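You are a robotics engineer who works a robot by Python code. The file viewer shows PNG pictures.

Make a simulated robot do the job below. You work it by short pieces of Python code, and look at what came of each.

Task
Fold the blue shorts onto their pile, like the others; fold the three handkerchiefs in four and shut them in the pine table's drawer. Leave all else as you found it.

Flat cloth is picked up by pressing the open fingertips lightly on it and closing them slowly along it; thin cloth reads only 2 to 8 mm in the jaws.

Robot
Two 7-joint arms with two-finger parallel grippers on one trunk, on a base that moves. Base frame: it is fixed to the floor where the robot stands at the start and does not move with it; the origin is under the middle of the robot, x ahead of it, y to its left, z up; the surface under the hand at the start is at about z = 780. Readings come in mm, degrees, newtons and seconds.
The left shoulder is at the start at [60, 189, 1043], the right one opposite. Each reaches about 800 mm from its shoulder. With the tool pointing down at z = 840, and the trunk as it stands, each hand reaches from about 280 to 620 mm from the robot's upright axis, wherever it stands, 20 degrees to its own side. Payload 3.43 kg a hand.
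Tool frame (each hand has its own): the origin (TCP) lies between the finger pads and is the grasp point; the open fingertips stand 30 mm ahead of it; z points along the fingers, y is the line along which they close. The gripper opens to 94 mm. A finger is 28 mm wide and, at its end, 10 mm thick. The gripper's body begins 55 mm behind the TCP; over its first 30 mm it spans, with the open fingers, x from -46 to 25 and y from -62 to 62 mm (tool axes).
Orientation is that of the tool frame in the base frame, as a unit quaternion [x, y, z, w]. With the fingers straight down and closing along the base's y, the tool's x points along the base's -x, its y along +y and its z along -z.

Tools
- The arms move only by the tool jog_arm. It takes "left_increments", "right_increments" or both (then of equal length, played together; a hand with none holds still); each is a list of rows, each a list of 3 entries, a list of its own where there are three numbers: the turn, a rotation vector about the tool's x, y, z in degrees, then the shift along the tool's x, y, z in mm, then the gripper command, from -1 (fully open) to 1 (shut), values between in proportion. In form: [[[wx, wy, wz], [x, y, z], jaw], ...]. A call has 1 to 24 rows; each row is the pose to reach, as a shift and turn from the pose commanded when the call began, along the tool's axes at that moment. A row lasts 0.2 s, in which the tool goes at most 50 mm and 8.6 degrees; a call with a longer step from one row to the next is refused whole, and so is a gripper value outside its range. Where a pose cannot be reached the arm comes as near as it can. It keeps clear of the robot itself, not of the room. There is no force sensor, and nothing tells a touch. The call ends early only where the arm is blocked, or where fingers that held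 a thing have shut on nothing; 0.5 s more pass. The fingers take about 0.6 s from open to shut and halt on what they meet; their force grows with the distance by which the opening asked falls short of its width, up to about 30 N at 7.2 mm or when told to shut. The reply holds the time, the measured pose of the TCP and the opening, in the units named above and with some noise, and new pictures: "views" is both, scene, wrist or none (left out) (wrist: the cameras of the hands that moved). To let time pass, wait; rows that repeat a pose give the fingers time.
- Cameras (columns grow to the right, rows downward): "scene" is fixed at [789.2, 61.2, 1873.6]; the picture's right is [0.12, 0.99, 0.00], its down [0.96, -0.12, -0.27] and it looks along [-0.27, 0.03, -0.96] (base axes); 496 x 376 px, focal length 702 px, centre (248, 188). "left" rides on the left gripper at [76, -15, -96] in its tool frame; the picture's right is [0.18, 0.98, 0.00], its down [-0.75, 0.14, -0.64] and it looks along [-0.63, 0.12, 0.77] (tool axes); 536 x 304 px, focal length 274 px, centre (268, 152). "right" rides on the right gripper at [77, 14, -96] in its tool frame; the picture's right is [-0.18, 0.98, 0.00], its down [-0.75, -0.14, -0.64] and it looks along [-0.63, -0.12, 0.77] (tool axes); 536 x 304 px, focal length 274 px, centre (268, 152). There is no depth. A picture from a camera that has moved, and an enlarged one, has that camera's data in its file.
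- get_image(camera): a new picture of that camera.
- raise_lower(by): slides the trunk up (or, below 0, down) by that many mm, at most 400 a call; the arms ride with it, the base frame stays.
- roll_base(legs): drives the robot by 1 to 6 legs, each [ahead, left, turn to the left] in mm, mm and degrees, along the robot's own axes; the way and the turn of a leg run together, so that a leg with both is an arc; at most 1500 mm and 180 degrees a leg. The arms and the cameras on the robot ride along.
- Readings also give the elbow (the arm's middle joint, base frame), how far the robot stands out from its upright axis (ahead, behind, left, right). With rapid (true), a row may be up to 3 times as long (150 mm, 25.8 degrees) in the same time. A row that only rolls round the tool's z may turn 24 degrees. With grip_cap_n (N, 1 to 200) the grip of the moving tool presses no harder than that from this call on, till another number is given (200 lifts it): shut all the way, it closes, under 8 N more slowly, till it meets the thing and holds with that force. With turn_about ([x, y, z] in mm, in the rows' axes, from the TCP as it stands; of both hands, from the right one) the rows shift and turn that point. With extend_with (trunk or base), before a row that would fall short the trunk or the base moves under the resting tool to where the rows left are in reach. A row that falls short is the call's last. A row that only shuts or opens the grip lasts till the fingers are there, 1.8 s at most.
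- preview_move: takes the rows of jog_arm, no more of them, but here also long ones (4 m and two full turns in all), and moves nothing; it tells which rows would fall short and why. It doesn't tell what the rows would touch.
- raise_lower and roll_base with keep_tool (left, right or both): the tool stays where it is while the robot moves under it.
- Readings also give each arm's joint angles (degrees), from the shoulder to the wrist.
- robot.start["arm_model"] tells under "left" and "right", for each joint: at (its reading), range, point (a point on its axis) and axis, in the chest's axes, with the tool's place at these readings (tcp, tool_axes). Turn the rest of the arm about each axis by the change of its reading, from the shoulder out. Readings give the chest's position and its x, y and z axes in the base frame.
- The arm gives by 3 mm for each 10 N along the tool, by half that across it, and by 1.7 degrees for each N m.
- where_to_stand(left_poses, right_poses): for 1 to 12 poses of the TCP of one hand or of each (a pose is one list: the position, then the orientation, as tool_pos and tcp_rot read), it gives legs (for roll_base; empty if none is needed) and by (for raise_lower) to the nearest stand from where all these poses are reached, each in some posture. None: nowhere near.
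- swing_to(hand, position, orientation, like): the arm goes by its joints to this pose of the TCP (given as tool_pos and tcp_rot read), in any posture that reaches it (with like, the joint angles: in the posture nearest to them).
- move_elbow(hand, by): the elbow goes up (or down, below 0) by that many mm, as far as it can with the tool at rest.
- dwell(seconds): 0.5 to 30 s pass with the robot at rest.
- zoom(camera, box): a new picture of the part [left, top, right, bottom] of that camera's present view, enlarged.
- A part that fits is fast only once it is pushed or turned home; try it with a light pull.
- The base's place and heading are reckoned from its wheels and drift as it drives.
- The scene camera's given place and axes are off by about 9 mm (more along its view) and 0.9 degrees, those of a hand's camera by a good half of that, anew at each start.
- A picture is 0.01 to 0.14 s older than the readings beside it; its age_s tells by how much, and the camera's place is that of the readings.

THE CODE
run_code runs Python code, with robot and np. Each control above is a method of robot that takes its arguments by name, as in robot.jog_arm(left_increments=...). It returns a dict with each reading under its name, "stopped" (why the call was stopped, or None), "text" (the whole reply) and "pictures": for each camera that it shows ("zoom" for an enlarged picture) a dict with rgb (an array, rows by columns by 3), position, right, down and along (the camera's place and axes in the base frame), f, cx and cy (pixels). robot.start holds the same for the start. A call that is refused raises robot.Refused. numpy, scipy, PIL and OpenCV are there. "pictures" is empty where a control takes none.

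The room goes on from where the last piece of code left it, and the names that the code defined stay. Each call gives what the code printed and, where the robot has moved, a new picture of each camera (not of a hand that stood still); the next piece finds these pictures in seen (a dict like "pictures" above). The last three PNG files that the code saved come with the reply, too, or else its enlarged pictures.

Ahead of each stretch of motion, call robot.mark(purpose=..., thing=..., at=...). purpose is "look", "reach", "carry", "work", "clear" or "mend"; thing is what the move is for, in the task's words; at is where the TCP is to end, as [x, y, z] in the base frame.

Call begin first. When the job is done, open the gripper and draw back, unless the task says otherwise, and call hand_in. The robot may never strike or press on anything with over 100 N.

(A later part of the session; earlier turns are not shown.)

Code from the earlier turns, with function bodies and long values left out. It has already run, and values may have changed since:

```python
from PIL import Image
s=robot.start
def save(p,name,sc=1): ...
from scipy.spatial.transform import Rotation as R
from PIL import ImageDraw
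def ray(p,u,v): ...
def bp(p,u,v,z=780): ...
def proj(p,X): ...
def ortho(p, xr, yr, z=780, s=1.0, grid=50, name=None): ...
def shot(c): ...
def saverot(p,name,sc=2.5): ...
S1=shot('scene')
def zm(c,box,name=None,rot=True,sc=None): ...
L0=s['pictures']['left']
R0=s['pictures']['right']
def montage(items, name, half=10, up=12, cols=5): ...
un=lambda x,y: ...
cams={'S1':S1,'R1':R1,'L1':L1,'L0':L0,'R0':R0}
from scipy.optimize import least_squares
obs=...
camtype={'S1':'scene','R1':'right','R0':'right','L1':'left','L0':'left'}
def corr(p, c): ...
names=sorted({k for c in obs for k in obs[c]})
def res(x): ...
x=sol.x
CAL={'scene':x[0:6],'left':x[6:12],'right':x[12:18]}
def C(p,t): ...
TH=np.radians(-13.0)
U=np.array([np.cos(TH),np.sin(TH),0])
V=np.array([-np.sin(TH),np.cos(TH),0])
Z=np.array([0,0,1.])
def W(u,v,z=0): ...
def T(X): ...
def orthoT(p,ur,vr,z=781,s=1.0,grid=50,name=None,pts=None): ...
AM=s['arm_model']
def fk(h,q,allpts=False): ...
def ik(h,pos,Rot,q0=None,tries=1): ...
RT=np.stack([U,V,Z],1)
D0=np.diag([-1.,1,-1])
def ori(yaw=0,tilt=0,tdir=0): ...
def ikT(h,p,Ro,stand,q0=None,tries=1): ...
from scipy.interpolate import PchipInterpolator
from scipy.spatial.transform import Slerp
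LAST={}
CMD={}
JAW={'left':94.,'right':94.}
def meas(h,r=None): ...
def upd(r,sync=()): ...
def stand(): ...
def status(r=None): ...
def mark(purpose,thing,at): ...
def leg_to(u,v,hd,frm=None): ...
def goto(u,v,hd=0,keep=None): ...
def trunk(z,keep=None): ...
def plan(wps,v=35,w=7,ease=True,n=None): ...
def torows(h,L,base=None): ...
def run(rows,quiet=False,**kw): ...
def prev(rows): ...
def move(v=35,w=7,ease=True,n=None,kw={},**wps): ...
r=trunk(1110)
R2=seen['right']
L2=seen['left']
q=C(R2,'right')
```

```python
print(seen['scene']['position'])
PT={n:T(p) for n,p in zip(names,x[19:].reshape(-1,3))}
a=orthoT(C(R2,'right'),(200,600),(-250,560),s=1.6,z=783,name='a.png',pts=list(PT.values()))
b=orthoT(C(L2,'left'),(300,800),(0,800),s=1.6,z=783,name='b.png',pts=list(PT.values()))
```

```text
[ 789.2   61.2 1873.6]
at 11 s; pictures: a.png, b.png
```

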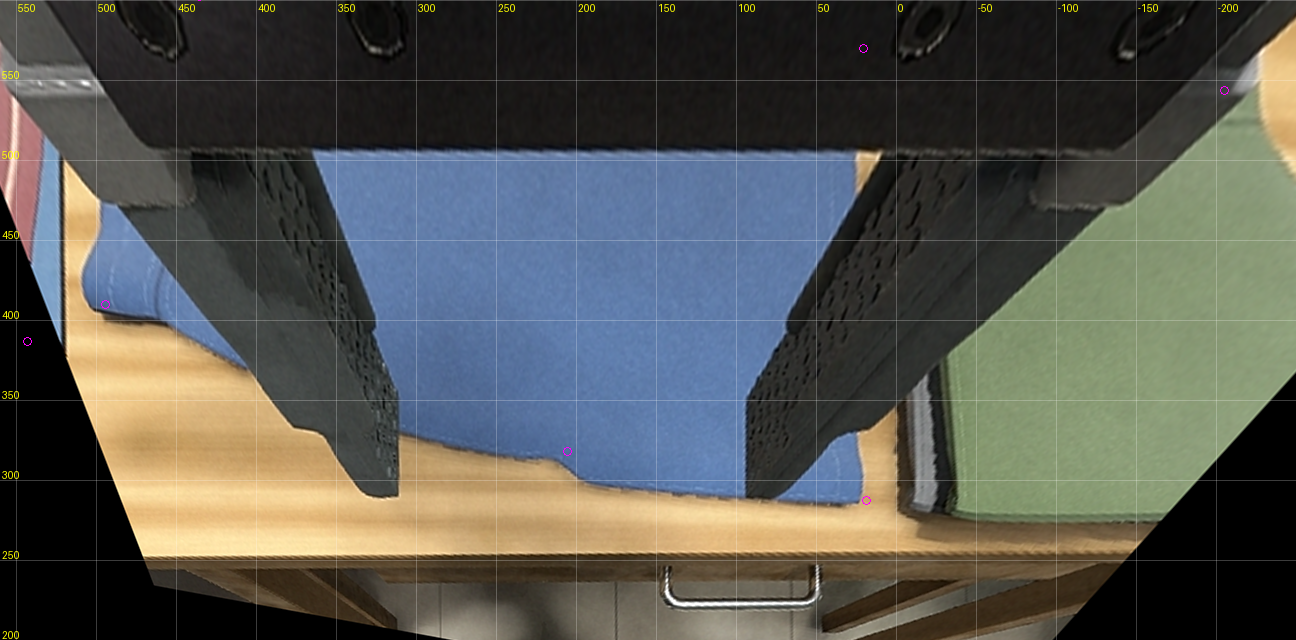

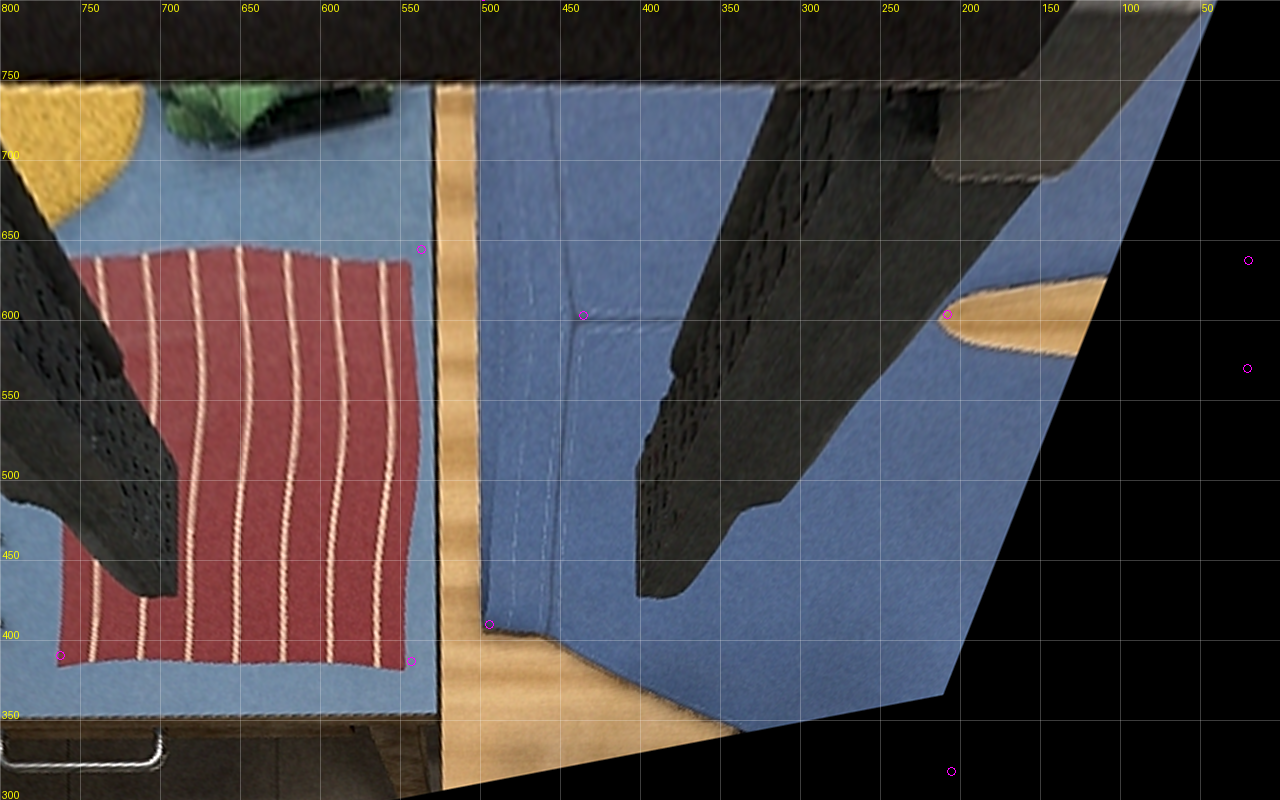

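```python
OFF={'R':np.eye(3),'t':np.array([5.,-5.,0])}
def told2map(X): return T(X)@OFF['R'].T+OFF['t']
def meas(h,r=None):
    r=r or LAST
    return told2map(r[h+'_tool_pos']),OFF['R']@RT.T@R.from_quat(r[h+'_tcp_rot']).as_matrix()
def stand():
    x_,y_,hd=LAST['robot x, y, heading'];t=told2map([x_,y_,0])
    return np.array([t[0],t[1],hd-np.degrees(TH)+np.degrees(np.arctan2(OFF['R'][1,0],OFF['R'][0,0])),LAST['chest position'][2]])
def mark(purpose,thing,at): robot.mark(purpose=purpose,thing=thing,at=[float(a) for a in RT@(OFF['R'].T@(np.array(at,float)-OFF['t']))])
def C(p,t):
    q=corr(p,CAL[t])
    if t!='scene':
        M=RT@OFF['R']@RT.T
        q['position']=RT@told2map(q['position'])
        for k in('right','down','along'):q[k]=M@q[k]
    return q
def shift_off(du,dv,dth=0,piv=(0,0)):
    Rz=R.from_euler('z',dth,degrees=True).as_matrix();pv=np.array([piv[0],piv[1],0.]);d=pv-Rz@pv+np.array([du,dv,0])
    OFF['R']=Rz@OFF['R'];OFF['t']=Rz@OFF['t']+d
    for h in CMD: CMD[h]=(Rz@CMD[h][0]+d,Rz@CMD[h][1])
for h in('left','right'):CMD[h]=meas(h)
oL=ori(-90,2,0);oR=ori(90,2,0)
rows=plan({'left':[((400,485,900),ori(-75),72),((432,477,835),oL,66)],'right':[((290,70,900),ori(75),72),((313,40,835),oR,66)]})
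prev(rows)
mark('reach','blue shorts',(313,40,835))
r=run(rows)
```

```text
15 rows: every row is in reach
t 15.0 stand [-128.   253.7   -0.5 1110.5]
left [430.8 475.9 835.9] err [-1.2 -1.1  0.9] rot err 0.3 w 65.9 q [  3.8  61.3  -0.2  80.6  -0.2  36.1 -93.3]
right [311.3  39.2 834.2] err [-1.7 -0.8 -0.8] rot err 0.3 w 65.9 q [  3.9  35.   27.3  98.2   0.2  17.3 -94. ]
at 15 s; pictures: scene, right, left
```

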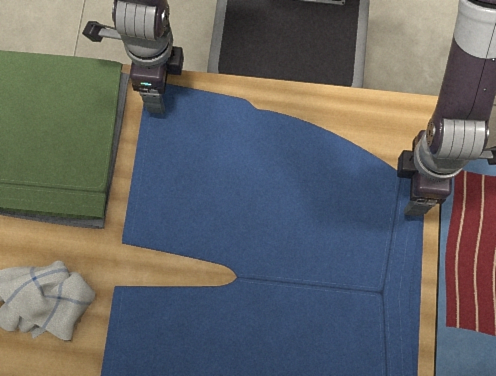

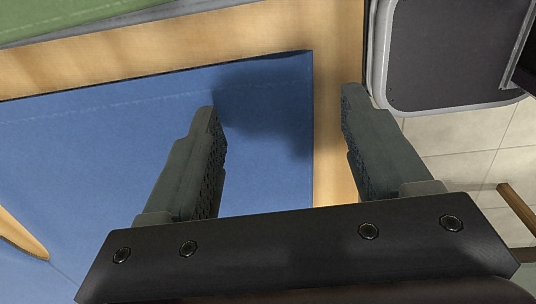

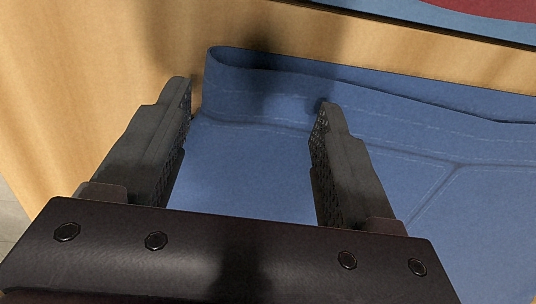

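```python
def overlay(p,t,polys,name,sc=2.5,rot=True):
    q=C(p,t);I=Image.fromarray(np.asarray(p['rgb']).astype('uint8'));I=I.resize((int(I.width*sc),int(I.height*sc)),Image.LANCZOS);d=ImageDraw.Draw(I)
    for pl,col in polys:
        uv,_=proj(q,np.array(pl)@RT.T);d.line([tuple(a) for a in uv*sc],fill=col,width=1)
    if rot:I=I.rotate(180)
    I.save(name)
def tips(p,Ro,w,zz=30):
    return [[p+Ro@np.array([a,sg*(w/2+b),zz]) for a,b in[(-14,0),(14,0),(14,10),(-14,10),(-14,0)]] for sg in(1,-1)]
def landing(h,z=811,pic=None,name='a.png'):
    p,Ro=meas(h);w=LAST[h+'_grip_width'];p2=p.copy();p2[2]=z
    overlay(pic or seen[h],h,[(a,(255,255,0)) for a in tips(p,Ro,w)]+[(a,(255,0,0)) for a in tips(p2,Ro,w)],name)
landing('left',name='a.png');landing('right',name='b.png')
z=robot.zoom(camera='scene',box=[100,30,220,130])['pictures']['zoom']
p,Ro=meas('right');overlay(z,'scene',[(a,(255,255,0)) for a in tips(p,Ro,66)],'c.png',sc=2)
```

```text
at 15 s; pictures: a.png, b.png, c.png
```

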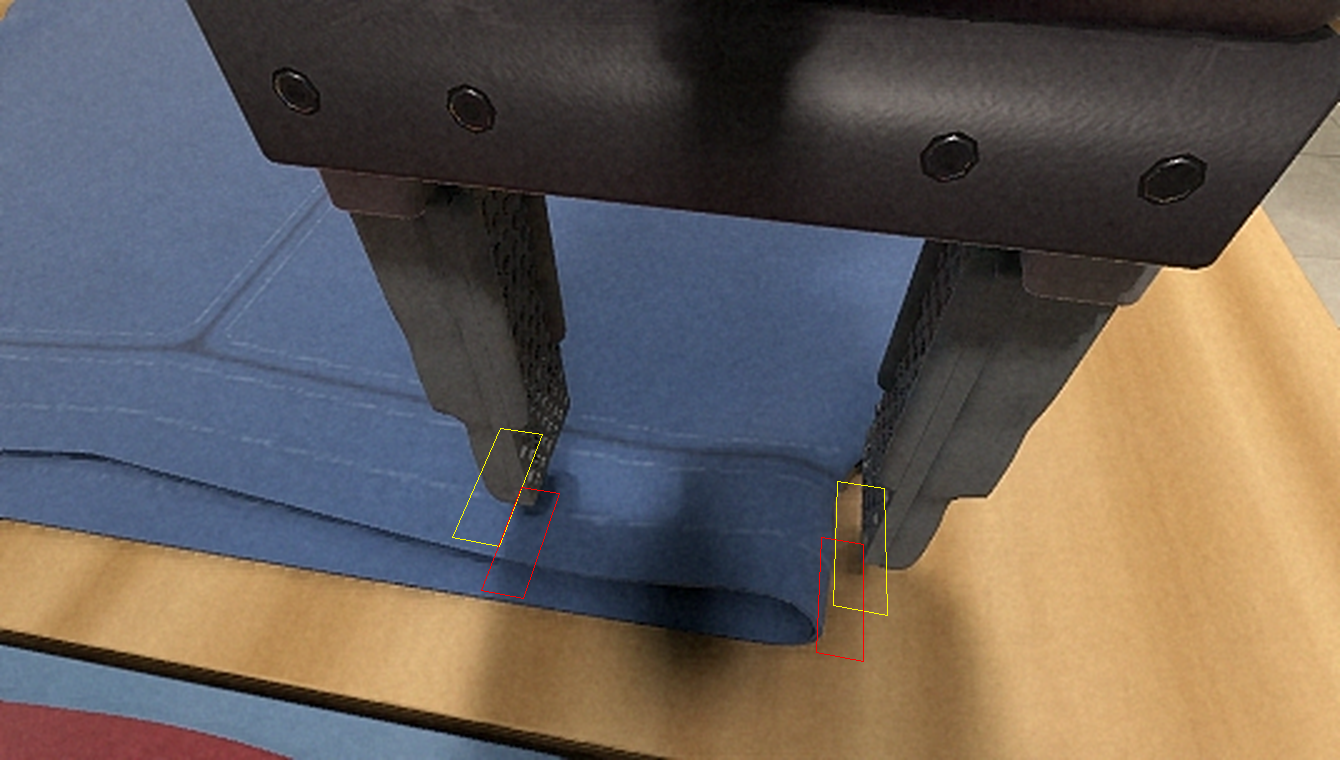

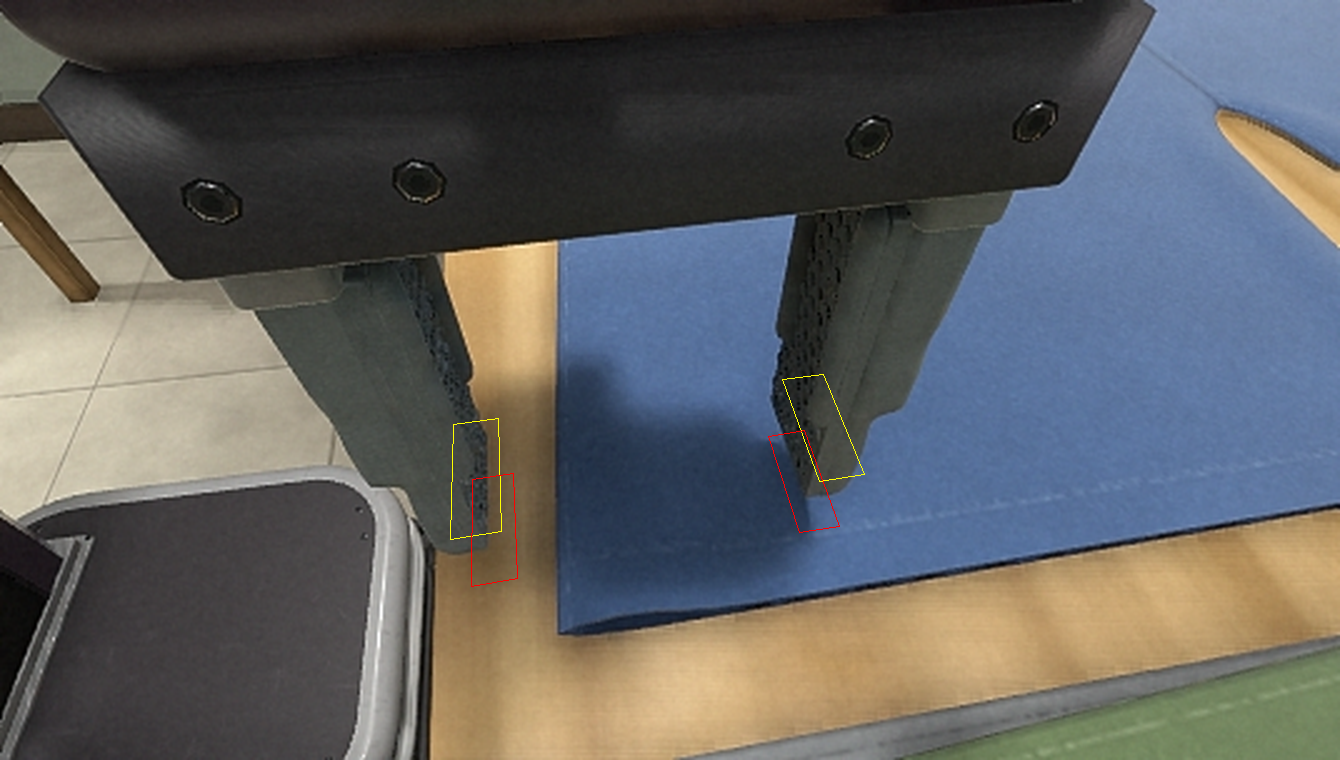

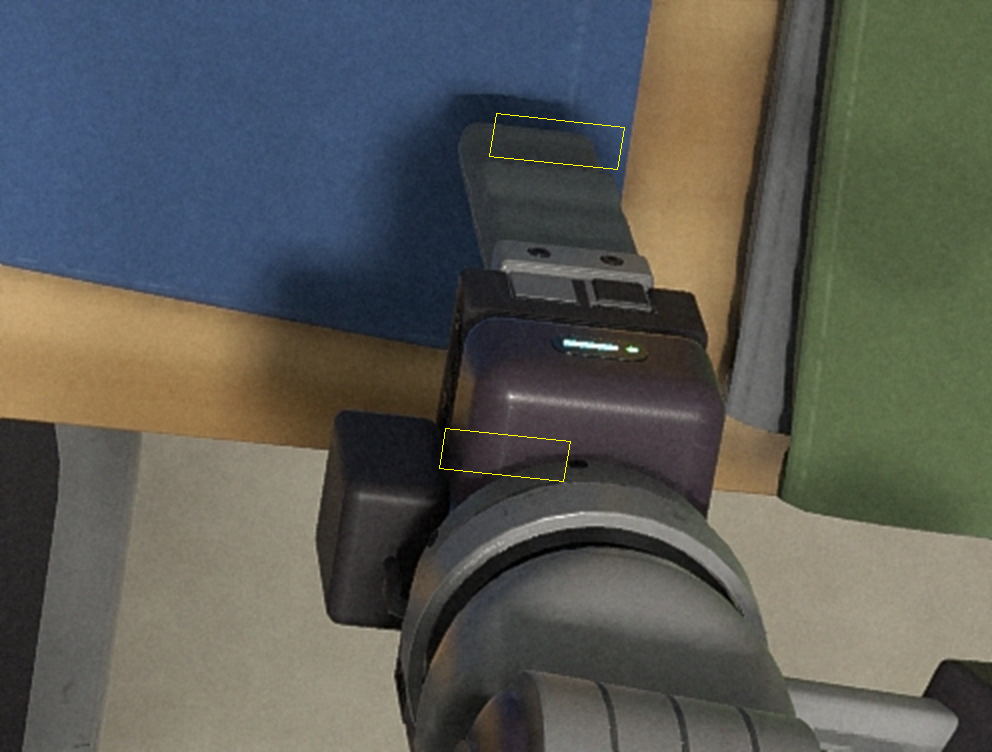

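```python
L3=seen['left'];R3=seen['right'];RD3=dict(LAST)
def gridzoom(c,box,name,sc=2):
    p=robot.zoom(camera=c,box=list(box))['pictures']['zoom']
    I=Image.fromarray(np.asarray(p['rgb']).astype('uint8'));I=I.resize((int(I.width*sc),int(I.height*sc)),Image.LANCZOS);d=ImageDraw.Draw(I,'RGBA')
    f0,cx0,cy0=(701.6,248,188) if c=='scene' else (274.3,268,152);k=p['f']/f0
    for a in range(0,540,10):
        X=((a-cx0)*k+p['cx'])*sc;d.line([(X,0),(X,I.height)],fill=(255,255,255,50));d.text((X+1,1),str(a),fill=(255,255,0))
        Y=((a-cy0)*k+p['cy'])*sc;d.line([(0,Y),(I.width,Y)],fill=(255,255,255,50));d.text((1,Y+1),str(a),fill=(255,255,0))
    I.save(name);return p
gridzoom('left',(160,40,350,150),'a.png',2.5);gridzoom('right',(180,40,370,150),'b.png',2.5)
it=[('R0',R0,(189.5,109)),('R0',R0,(369.5,80)),('L0',L0,(163,74)),('L0',L0,(349,107)),('R3C',R3,(50,260)),('R3N',R3,(312.5,50.5)),('L3E',L3,(458,165.5)),('R2N',R2,(136,115.5)),('R2M',R2,(280,110)),('L2E',L2,(190,162)),('L2F',L2,(267,63)),('L2G',L2,(241,183)),('L2F2',L2,(406,89)),('L2C',L2,(60,146)),('L2D',L2,(230,71))]
montage(it,'c.png')
```

```text
at 15 s; pictures: a.png, b.png, c.png
```

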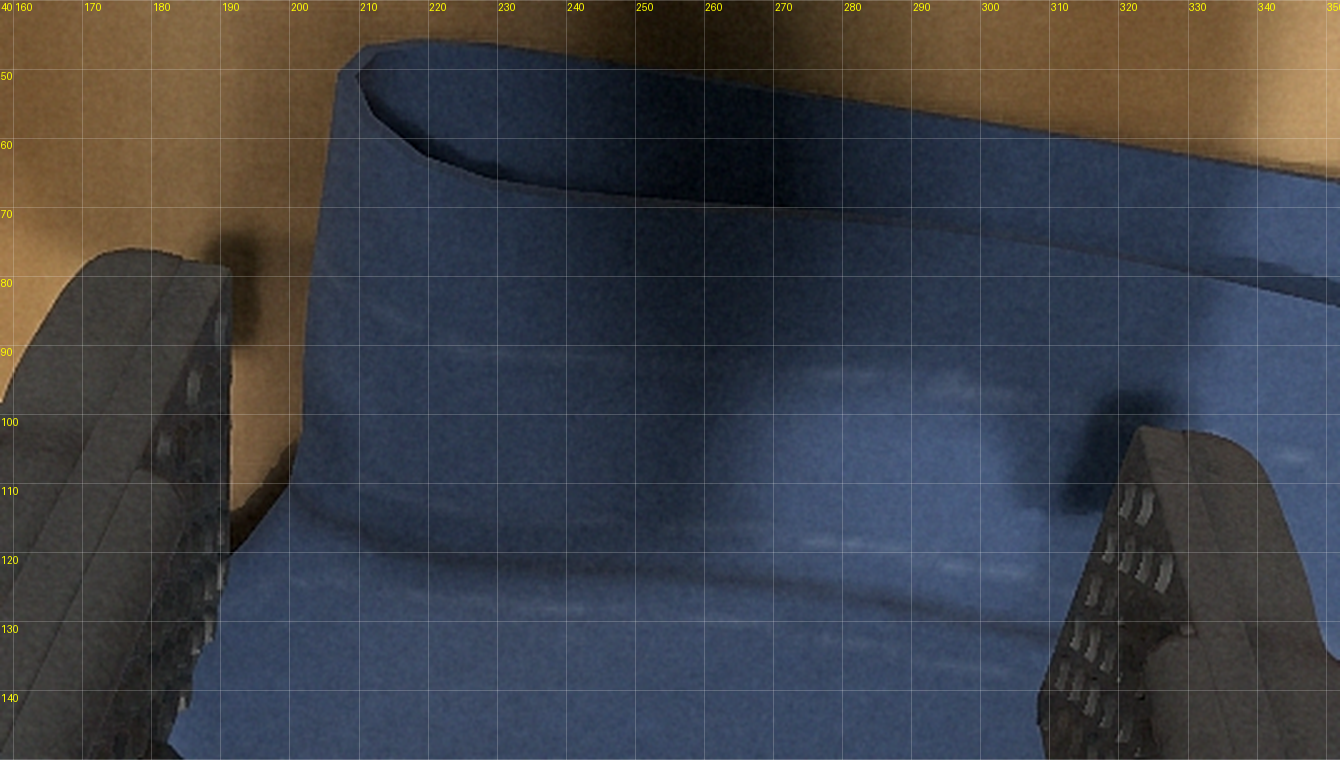

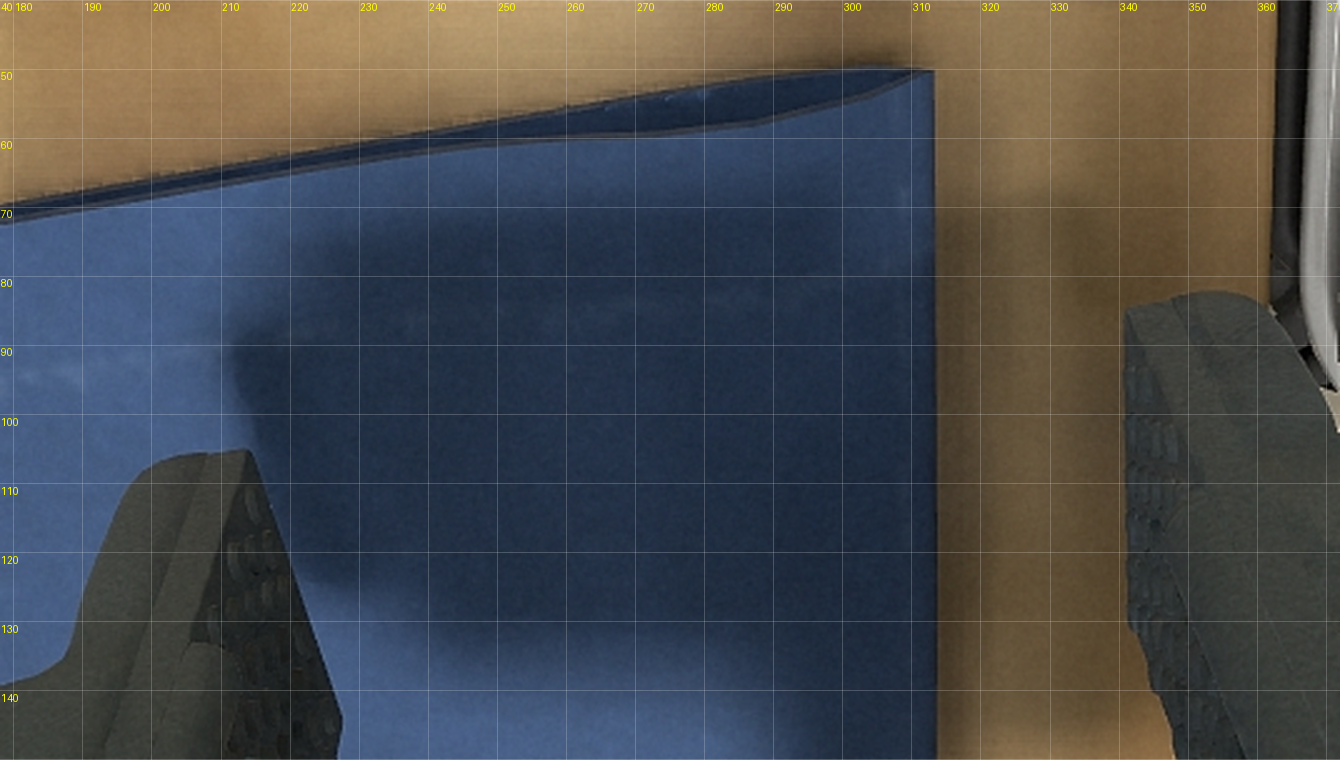

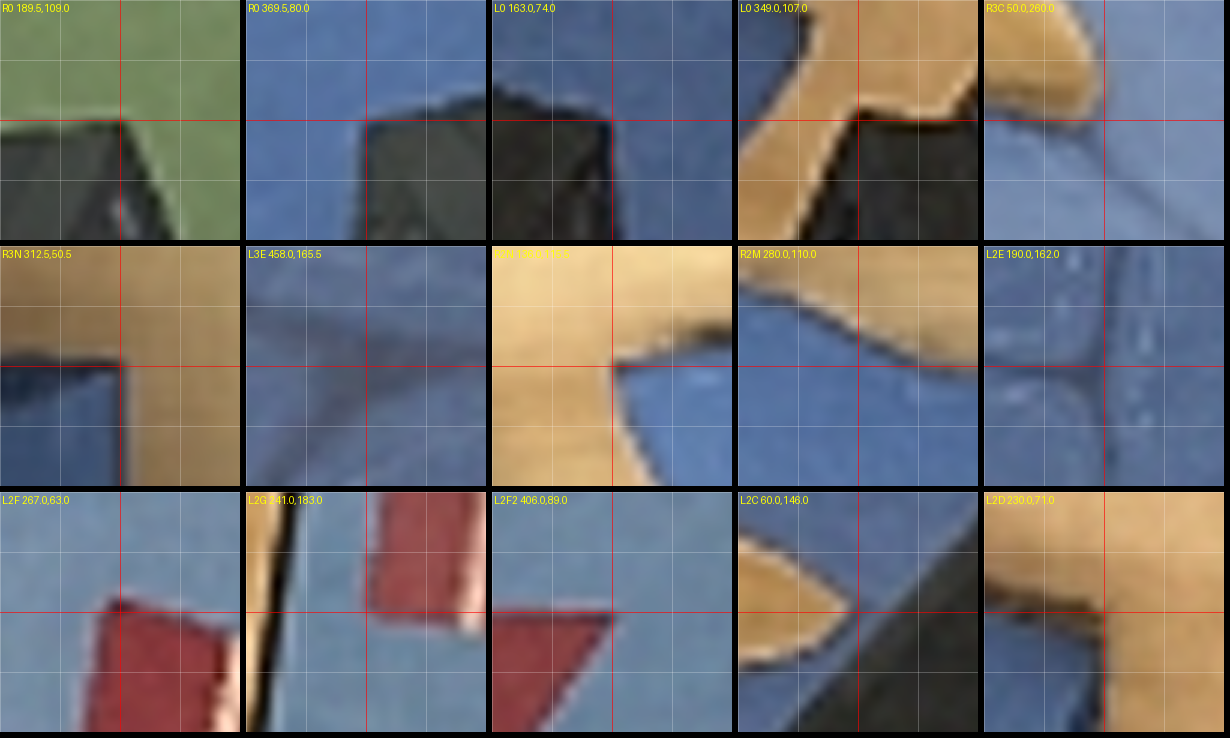

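```python
obs['R2']={'N':(136,115.2),'M':(282,109.6)}
obs['L2']={'E':(189.6,162.7),'F':(266.2,61.6),'G':(240.8,183.5),'F2':(406.7,88.9),'C':(59.4,145.6),'D':(230.2,72.3)}
obs['R3']={'N':(313.2,50.2),'C':(48.8,261.5)}
obs['L3']={'E':(456.8,166.3),'D':(209,48.5)}
cams.update(R2=R2,L2=L2,R3=R3,L3=L3);camtype.update(R2='right',R3='right',L2='left',L3='left')
def cam_in_tool(p,pos,quat):
    Rm=R.from_quat(quat).as_matrix();q=dict(p)
    q['position']=Rm.T@(np.array(p['position'])-pos)
    for k in('right','down','along'):q[k]=Rm.T@np.array(p[k])
    return q
CT={h:cam_in_tool(s['pictures'][h],np.array(s[h+'_tool_pos']),s[h+'_tcp_rot']) for h in('left','right')}
print([(CT[h]['position'],CT[h]['along']*100) for h in CT])
fo=[('left',65.9,-1,0,(191.5,78.8)),('left',65.9,1,0,(323.3,101.5)),('right',65.9,-1,0,(214.2,105)),('right',65.9,1,0,(341,85)),
('right',94,-1,0,(190,108.8)),('right',94,1,0,(369.3,80.1)),('left',94,-1,0,(163,74.1)),('left',94,1,0,(348.5,106.2)),
('right',65.9,-1,1,(227.7,144)),('left',65.9,1,1,(308.2,141))]
views=[c for c in obs if c!='S1'];nv=len(views)
def res2(y):
    cc={'scene':y[0:6],'left':y[6:12],'right':y[12:18]};zt=y[18];off=y[19:22];tp=y[22:27];pv=y[27:27+6*nv].reshape(nv,6);pts=y[27+6*nv:].reshape(-1,3);r=[]
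    for c in obs:
        e=cc[camtype[c]]+(pv[views.index(c)] if c!='S1' else 0)
        q=corr(cams[c],e)
        for n,uv in obs[c].items():
            X=pts[names.index(n)]
            if c[1] in '23':
                X=R.from_euler('z',-off[2],degrees=True).apply(X-W(400+off[0],250+off[1]))+W(400,250)
            r+=list((proj(q,X)[0]-uv)/(0.7 if n!='D' else 2))
    for h,w,sg,far,uv in fo:
        r+=list((proj(corr(CT[h],cc[h]),[tp[2*far],sg*(w/2+tp[4]),tp[2*far+1]])[0]-uv)/0.6)
    r+=list((tp-[12,30,-12,29,0])/np.array([1.5,1,2,1.5,.7]))
    r+=list(y[0:3]/0.7)+list(y[3:6]/np.array([7,7,12]))
    for o in(6,12): r+=list(y[o:o+3]/0.6)+list(y[o+3:o+6]/4)
    r+=list((pv/np.array([.2,.2,.2,2,2,2])).ravel())+list(off/np.array([10,10,1]))
    r.append((zt-780)/4)
    for n in names:
        z=pts[names.index(n),2]
        if n in 'ABCEHINM': r.append((z-zt-3)/1.5)
        if n in('F','G','F2'): r.append((z-zt-1)/4)
        if n=='K2': r.append((z-zt-20)/10)
    return np.array(r)
so=least_squares(res2,np.r_[x[:19],5,-5,0,12,30,-12,29,0,np.zeros(6*nv),x[19:]]);y=so.x
np.set_printoptions(precision=2)
print(so.cost,y[:18].reshape(3,6),y[18],y[19:22],y[22:27]);print(views,y[27:27+6*nv].reshape(nv,6))
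np.set_printoptions(precision=1)
for n,p in zip(names,y[27+6*nv:].reshape(-1,3)):print(n,T(p))
print(np.abs(so.fun).max())
```

```text
[(array([ 76.7, -15.3, -95.9]), array([-63.1,  11.9,  76.7])), (array([ 76.2,  14.9, -96.2]), array([-63.2, -11.8,  76.6]))]
25.02452063658698 [[ -0.52   0.43  -0.45  -3.36  -1.92 -11.51]
 [ -1.11  -0.21  -0.2    8.2   -2.17  -0.33]
 [  1.02   0.35  -0.58  -7.69   1.14  -4.53]] 778.325593420051 [ 4.88 -0.57 -0.36] [ 12.83  29.87 -13.77  29.7    0.49]
['R1', 'L1', 'L0', 'R0', 'R2', 'L2', 'R3', 'L3'] [[ 0.11  0.11 -0.07  1.11 -1.28 -0.78]
 [-0.12  0.02 -0.05 -0.49  1.18  0.55]
 [-0.09 -0.05  0.04 -0.81  1.31  1.17]
 [ 0.09  0.   -0.12 -0.71 -2.37 -0.2 ]
 [ 0.08  0.04  0.11  1.34 -1.07 -1.25]
 [ 0.03 -0.17 -0.06 -2.27 -0.45 -0.17]
 [-0.06  0.02 -0.11 -0.29  0.67 -0.13]
 [-0.01  0.07 -0.02  1.26  0.42 -0.59]]
A [571.4  20.7 781.2]
B [639.   20.5 780.7]
C [603.8 209.5 780.8]
D [406.7 499.9 783.9]
E [601.9 439.5 781. ]
F [382.8 547.5 777.5]
F2 [385.2 766.8 778.1]
G [643.1 542.2 778.4]
H [924.2  20.7 781.5]
I [803.3 503.3 781.3]
K [ 541.1 -205.3  802.8]
K2 [ 474.3 -305.7  798.3]
M [318.  205.5 781.5]
N [289.6  19.6 782.8]
2.0505091564480376
at 15 s; pictures: none, as the robot has not moved
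```

```python
CAL={'scene':y[0:6].copy(),'left':y[6:12].copy(),'right':y[12:18].copy()}
PT={n:T(p) for n,p in zip(names,y[27+6*nv:].reshape(-1,3))}
shift_off(-5,5);shift_off(y[19],y[20],y[21],(400,250))
ZT=779
status()
landing('left',809,L3,name='a.png');landing('right',809,R3,name='b.png')
orthoT(C(S1,'scene'),(200,800),(-300,600),z=781,s=1.4,name='c.png')
```

```text
t 15.0 stand [-128.1  261.5   -0.9 1110.5]
left [432.2 480.2 835.9] err [-1.2 -1.1  0.9] rot err 0.3 w 65.9 q [  3.8  61.3  -0.2  80.6  -0.2  36.1 -93.3]
right [309.9  44.3 834.2] err [-1.7 -0.8 -0.8] rot err 0.3 w 65.9 q [  3.9  35.   27.3  98.2   0.2  17.3 -94. ]
at 15 s; pictures: a.png, b.png, c.png
```

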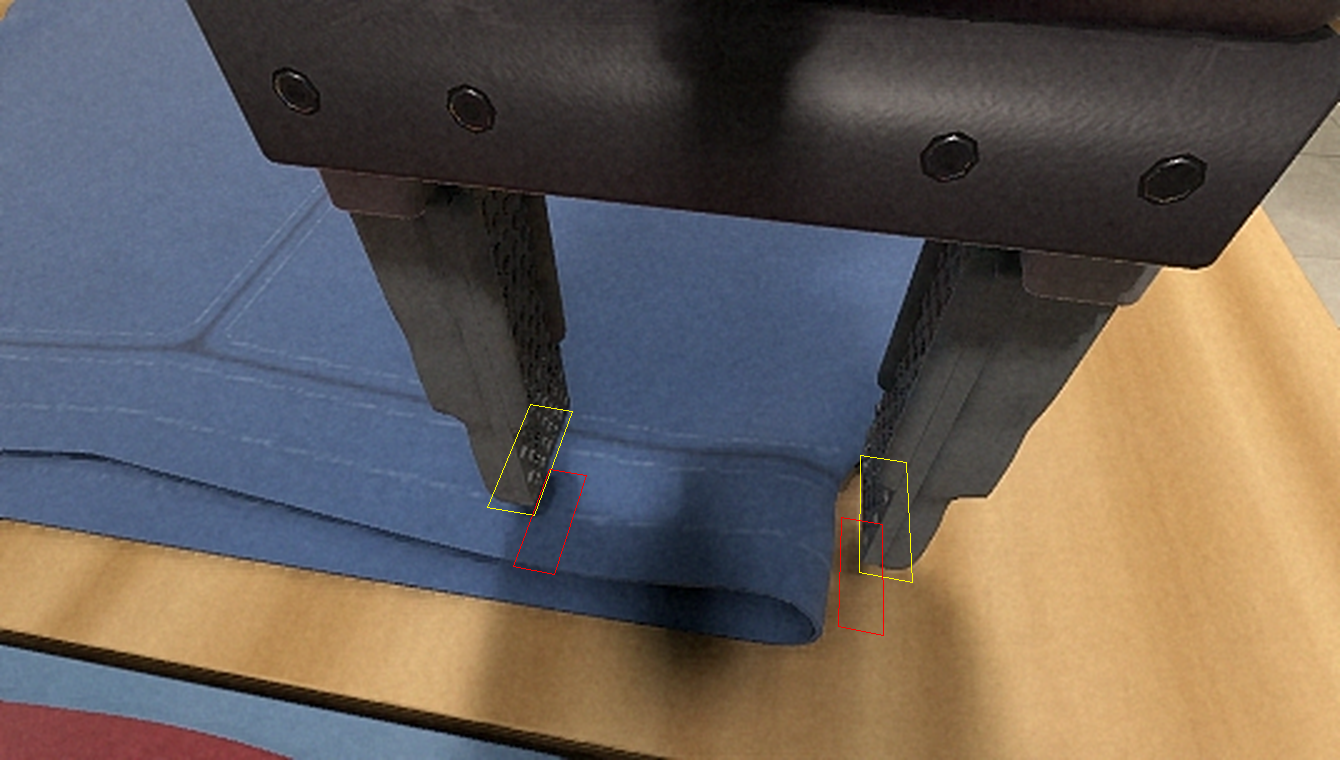

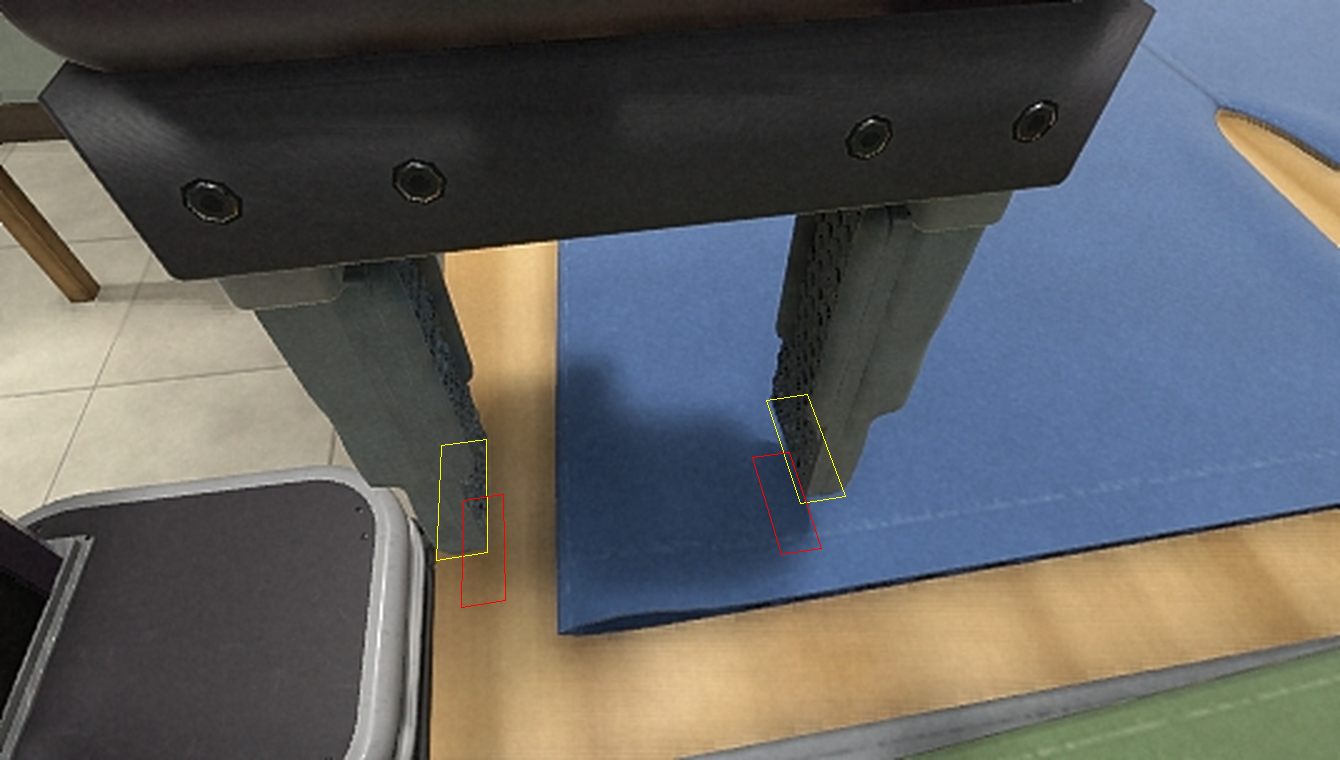

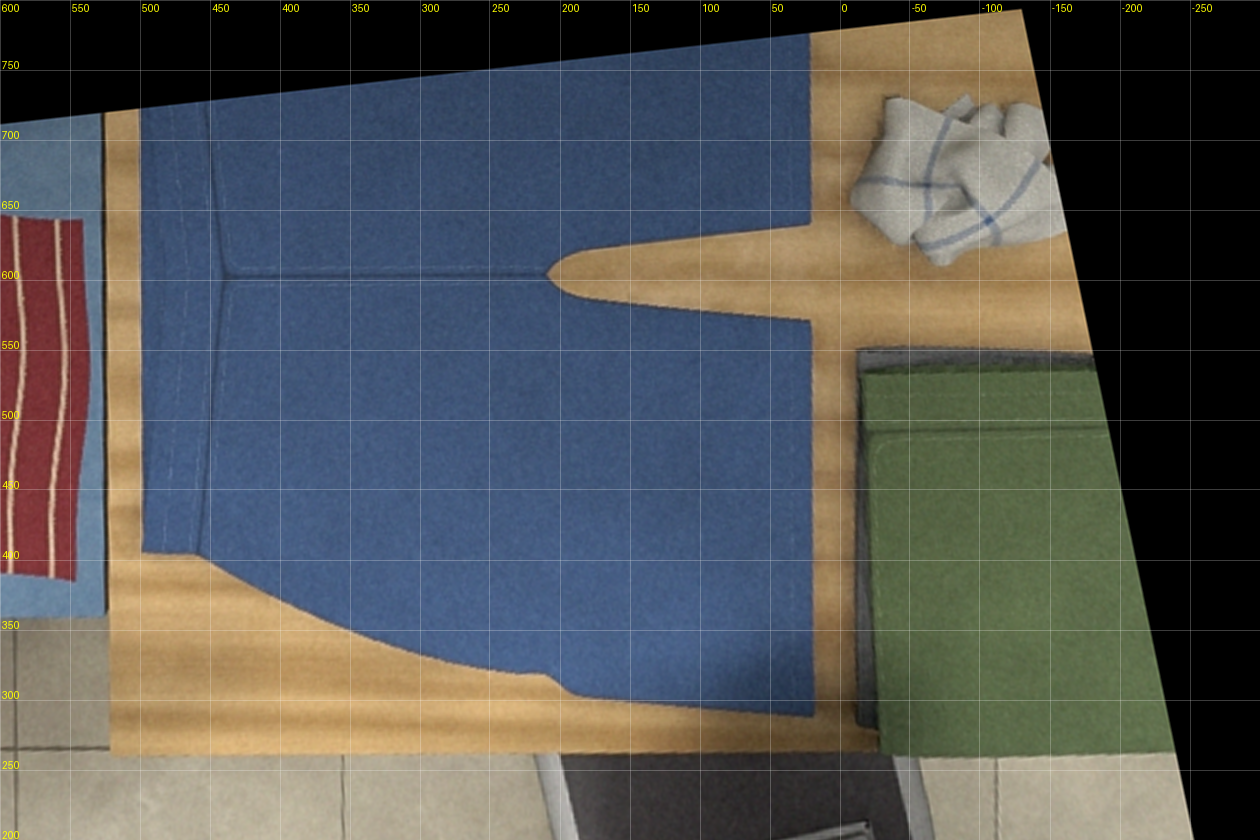

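```python
mark('reach','blue shorts',(317,42,808))
r=move(v=[14,6],left=[((433,476,816),),((433,476,808),)],right=[((317,42,816),),((317,42,808),)])
```

```text
t 16.2 stand [-128.1  261.5   -0.9 1110.6]
left [432.4 475.6 811.4] err [-0.6 -0.4  3.4] rot err 0.3 w 66.2 q [  3.3  64.6   0.6  78.4  -0.1  34.2 -93.3]
right [315.9  41.6 810.6] err [-1.1 -0.4  2.6] rot err 0.3 w 65.9 q [  4.3  39.5  27.7  94.7   0.4  15.9 -94.5]
at 16 s; pictures: scene, right, left
```

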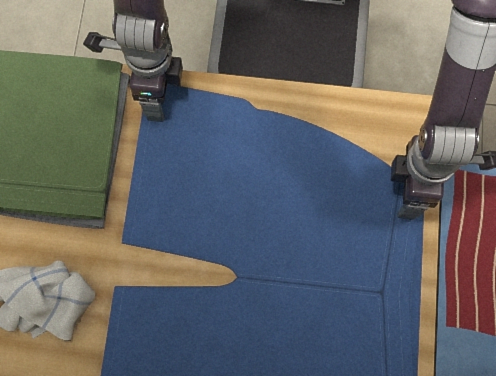

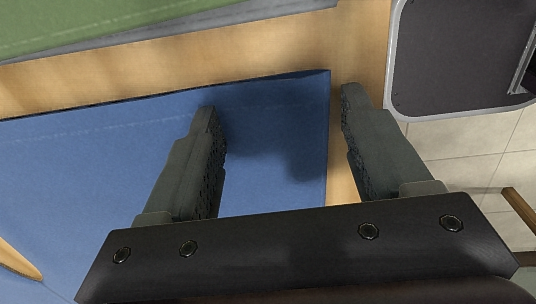

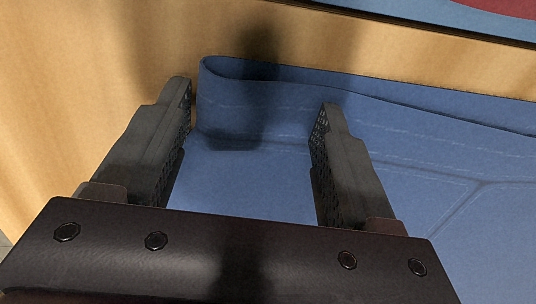

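```python
def pinch_rows(h,still=0,step=7,dz=0,wend=12):
    """close along the table; still=+1/-1 keeps the finger on that side of tool y in place, 0 symmetric; may be fractional"""
    p,Ro=CMD[h];w0=JAW[h];yy=Ro[:,1].copy();yy[2]=0;yy/=np.linalg.norm(yy)
    n=int(np.ceil((w0-wend)/step));L=[]
    for w in list(np.linspace(w0,wend,n+1)[1:])+[0]:
        L.append((p+yy*still*(w0-max(w,5))/2+[0,0,dz],Ro,w))
    return L+[L[-1]]
print(CMD['left'][1][:,1],CMD['right'][1][:,1])
mark('reach','blue shorts',(347,42,809))
r=run({'left':pinch_rows('left',+1,dz=.7),'right':pinch_rows('right',-1,dz=.7)})
```

```text
[ 1. -0.  0.] [-1.  0. -0.]
t 18.6 stand [-128.1  261.5   -0.9 1110.5]
left [462.3 475.1 812.7] err [-1.2 -0.7  4. ] rot err 0.1 w 6.7 q [  3.2  70.7  -2.6  68.3   0.3  41.7 -93.2]
right [346.   41.3 811.4] err [-1.5 -0.5  2.7] rot err 0.2 w 5.2 q [  4.   43.7  24.6  88.4   0.8  21.3 -94.8]
at 19 s; pictures: scene, right, left
```

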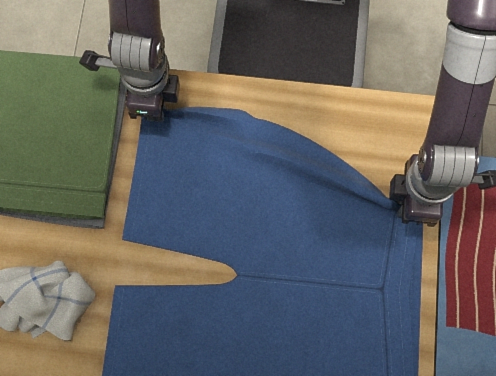

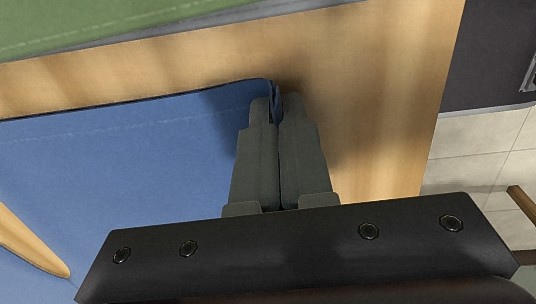

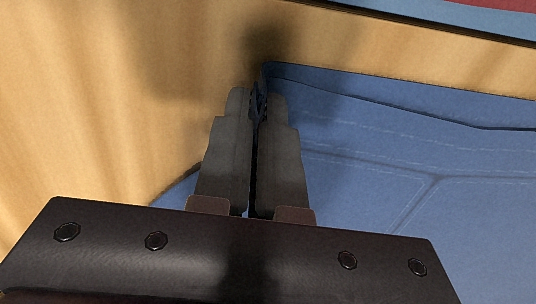

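```python
z=zm('left',(200,40,320,130),'a.png',sc=1.8);z=zm('right',(215,50,335,140),'b.png',sc=1.8)
orthoT(C(seen['scene'],'scene'),(250,800),(-50,560),z=781,s=1.8,name='c.png',pts=list(PT.values()))
```

```text
at 19 s; pictures: a.png, b.png, c.png
```

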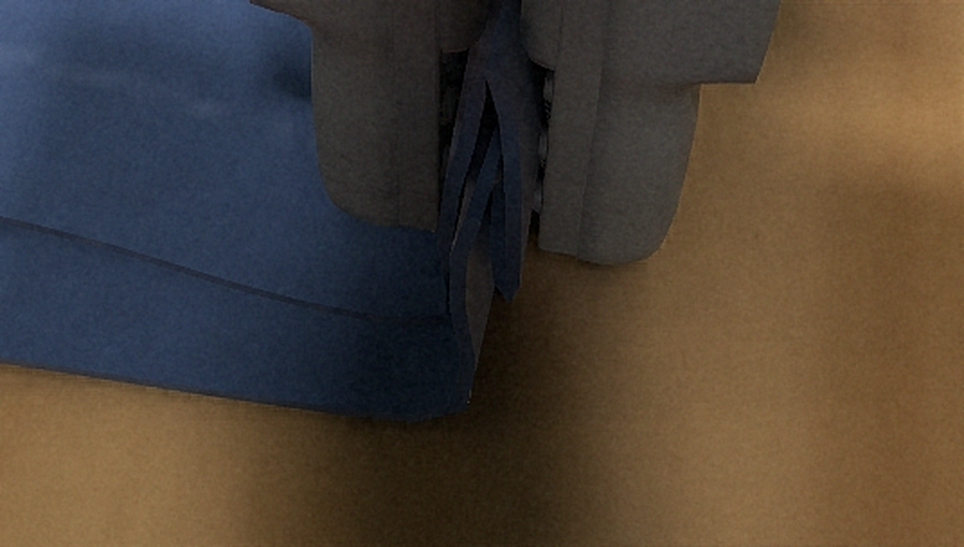

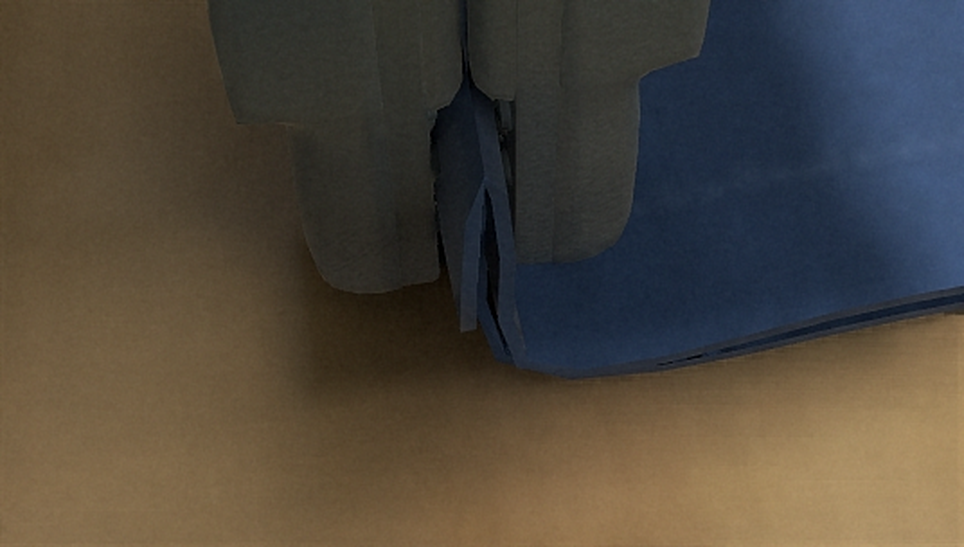

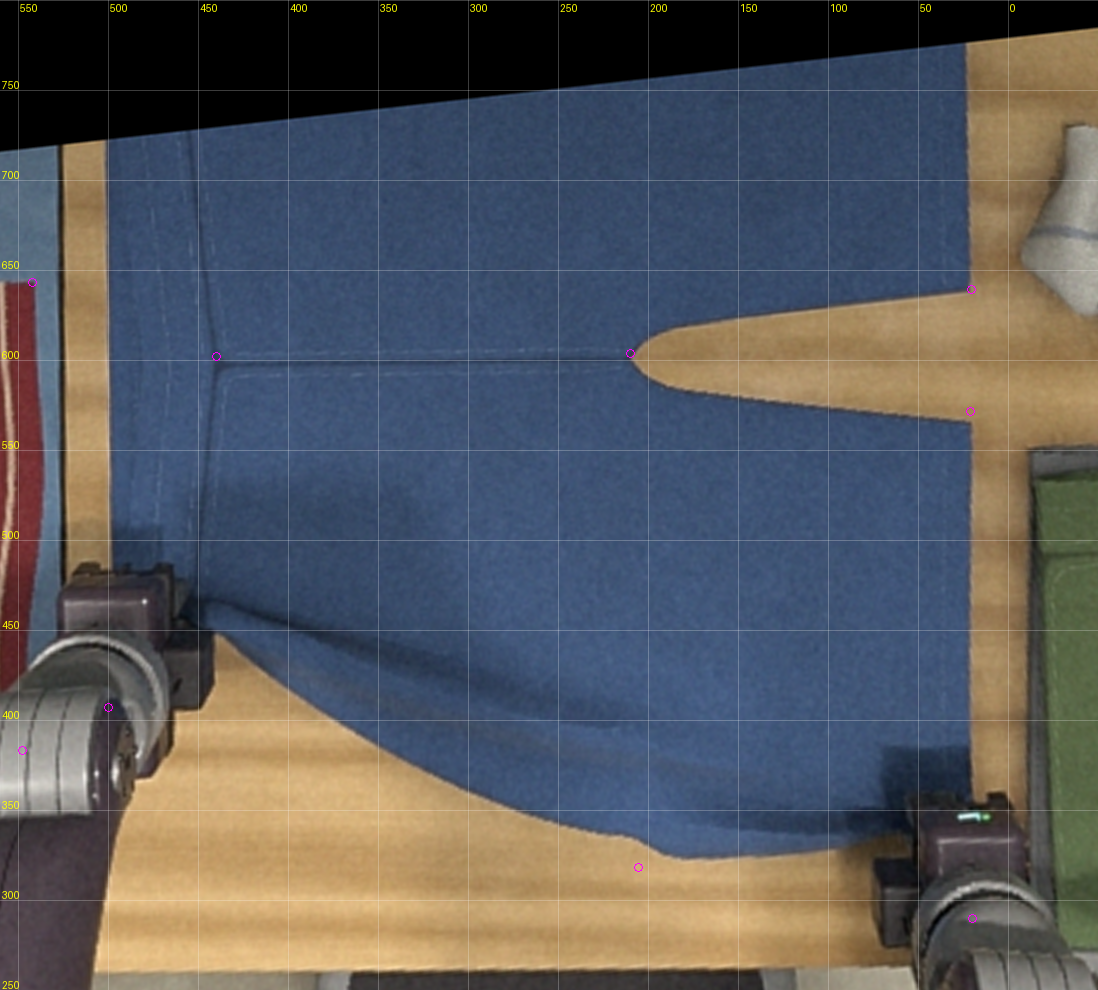

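```python
def tcp(tip,Ro): return np.array(tip,float)-30*Ro[:,2]
def foldpt(h,f,tilt):
    # f from -1 (start) to +1 (end)
    hin,L,v,yaw={'right':(602,255,42,90),'left':(597,134,476,-90)}[h]
    hh=min(L*(1-abs(f))+ (14 if abs(f)<.99 else 0),L*.93);Ro=ori(yaw,tilt)
    return tcp((hin+f*L,v,781+hh),Ro),Ro
for cz in(1110,1160):
  for st,fs in[((-128,261,-.9,cz),[(-.5,20),(-.4,22)]),((250,215,0,cz),[(-.5,20),(-.4,22),(-.4,10),(0,10),(0,0),(.5,0),(1,0),(1,8)])]:
    for f,tl in fs:
        print(cz,st[0],f,tl,[ (np.round(ikT(h,*foldpt(h,f,tl),st,LAST[h+'_joint angles'])[0]).astype(int).tolist(),round(ikT(h,*foldpt(h,f,tl),st,LAST[h+'_joint angles'])[1])) for h in('left','right')])
```

```text
1110 -128 -0.5 20 [([4, 61, -3, 74, 2, 27, -95], 0), ([3, 38, 15, 80, 3, 27, -96], 0)]
1110 -128 -0.4 22 [([4, 61, -4, 73, 3, 28, -95], 0), ([2, 40, 13, 75, 2, 31, -95], 0)]
1110 250 -0.5 20 [([28, 14, 30, 147, -19, -30, -100], 0), ([-12, -18, 42, 147, 44, -7, -122], 33)]
1110 250 -0.4 22 [([27, 11, 28, 147, -21, -28, -96], 0), ([-10, -18, 33, 147, -64, 5, -16], 31)]
1110 250 -0.4 10 [([21, 19, 13, 147, -23, -9, -88], 0), ([-6, -18, 27, 147, -5, 14, -79], 1)]
1110 250 0 10 [([17, 9, 24, 129, 18, 9, -124], 0), ([-4, -7, 16, 127, -1, 34, -85], 0)]
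1110 250 0 0 [([14, 22, 7, 130, 0, 21, -104], 0), ([-3, 0, 15, 119, 0, 46, -87], 0)]
1110 250 0.5 0 [([12, 35, 7, 115, 0, 23, -102], 0), ([-2, 29, 17, 93, 0, 42, -88], 0)]
1110 250 1 0 [([10, 54, 7, 95, 0, 24, -100], 0), ([-2, 73, 5, 51, 0, 51, -88], 0)]
1110 250 1 8 [([11, 49, 12, 100, 8, 11, -109], 0), ([-2, 64, 12, 62, -1, 35, -88], 0)]
1160 -128 -0.5 20 [([4, 67, -1, 71, 3, 23, -95], 0), ([3, 43, 18, 79, 3, 21, -96], 0)]
1160 -128 -0.4 22 [([4, 67, -2, 70, 3, 23, -96], 0), ([3, 44, 15, 75, 3, 24, -96], 0)]
1160 250 -0.5 20 [([28, 26, 36, 140, -14, -41, -105], 0), ([-11, -18, 56, 147, 9, -25, -88], 2)]
1160 250 -0.4 22 [([27, 24, 34, 141, -15, -40, -103], 0), ([-9, -18, 48, 147, 12, -18, -92], 6)]
1160 250 -0.4 10 [([21, 26, 24, 139, -11, -19, -100], 0), ([-6, -6, 33, 147, 17, -4, -101], 0)]
1160 250 0 10 [([17, 0, 54, 110, 23, 7, -129], 0), ([-4, -2, 21, 129, -2, 23, -85], 0)]
1160 250 0 0 [([14, 29, 12, 128, 0, 12, -104], 0), ([-3, 4, 19, 121, 0, 36, -87], 0)]
1160 250 0.5 0 [([12, 42, 11, 111, 0, 16, -102], 0), ([-2, 34, 20, 92, 0, 35, -88], 0)]
1160 250 1 0 [([10, 62, 9, 90, 0, 20, -100], 0), ([-2, 81, 4, 46, 0, 50, -88], 0)]
1160 250 1 8 [([11, 55, 18, 92, 12, 7, -112], 0), ([-2, 71, 11, 57, -1, 32, -88], 0)]
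at 19 s; pictures: none, as the robot has not moved
```

```python
mark('work','blue shorts',foldpt('right',-.25,2)[0])
r=move(v=22,left=[foldpt('left',-.9,2),foldpt('left',-.72,2)],right=[foldpt('right',-.9,2),foldpt('right',-.7,2)])
r=goto(120,215,0,keep='both')
```

```text
t 20.9 stand [-128.1  261.5   -0.9 1110.2]
left [499.  475.7 863.3] err [-0.5 -0.3  0.8] rot err 0.3 w 6.7 q [  3.   73.4  -7.5  57.2   0.1  54.9 -92.8]
right [420.8  41.4 901.8] err [-1.7 -0.6  0.3] rot err 0.2 w 4.8 q [  3.4  44.9  13.8  76.4   0.4  42.8 -94.2]
t 26.7 stand [ 123.4  220.6    0.6 1112.6]
left [501.7 478.2 863.3] err [0. 0. 0.] rot err 0.0 w 6.7 q [  11.9   32.8   15.5  119.5    1.2   10.2 -103.4]
right [423.1  44.7 901.6] err [0. 0. 0.] rot err 0.0 w 4.8 q [ -2.6   6.4  34.8 128.5   0.3   8.1 -87.2]
at 27 s; pictures: scene, right, left
```

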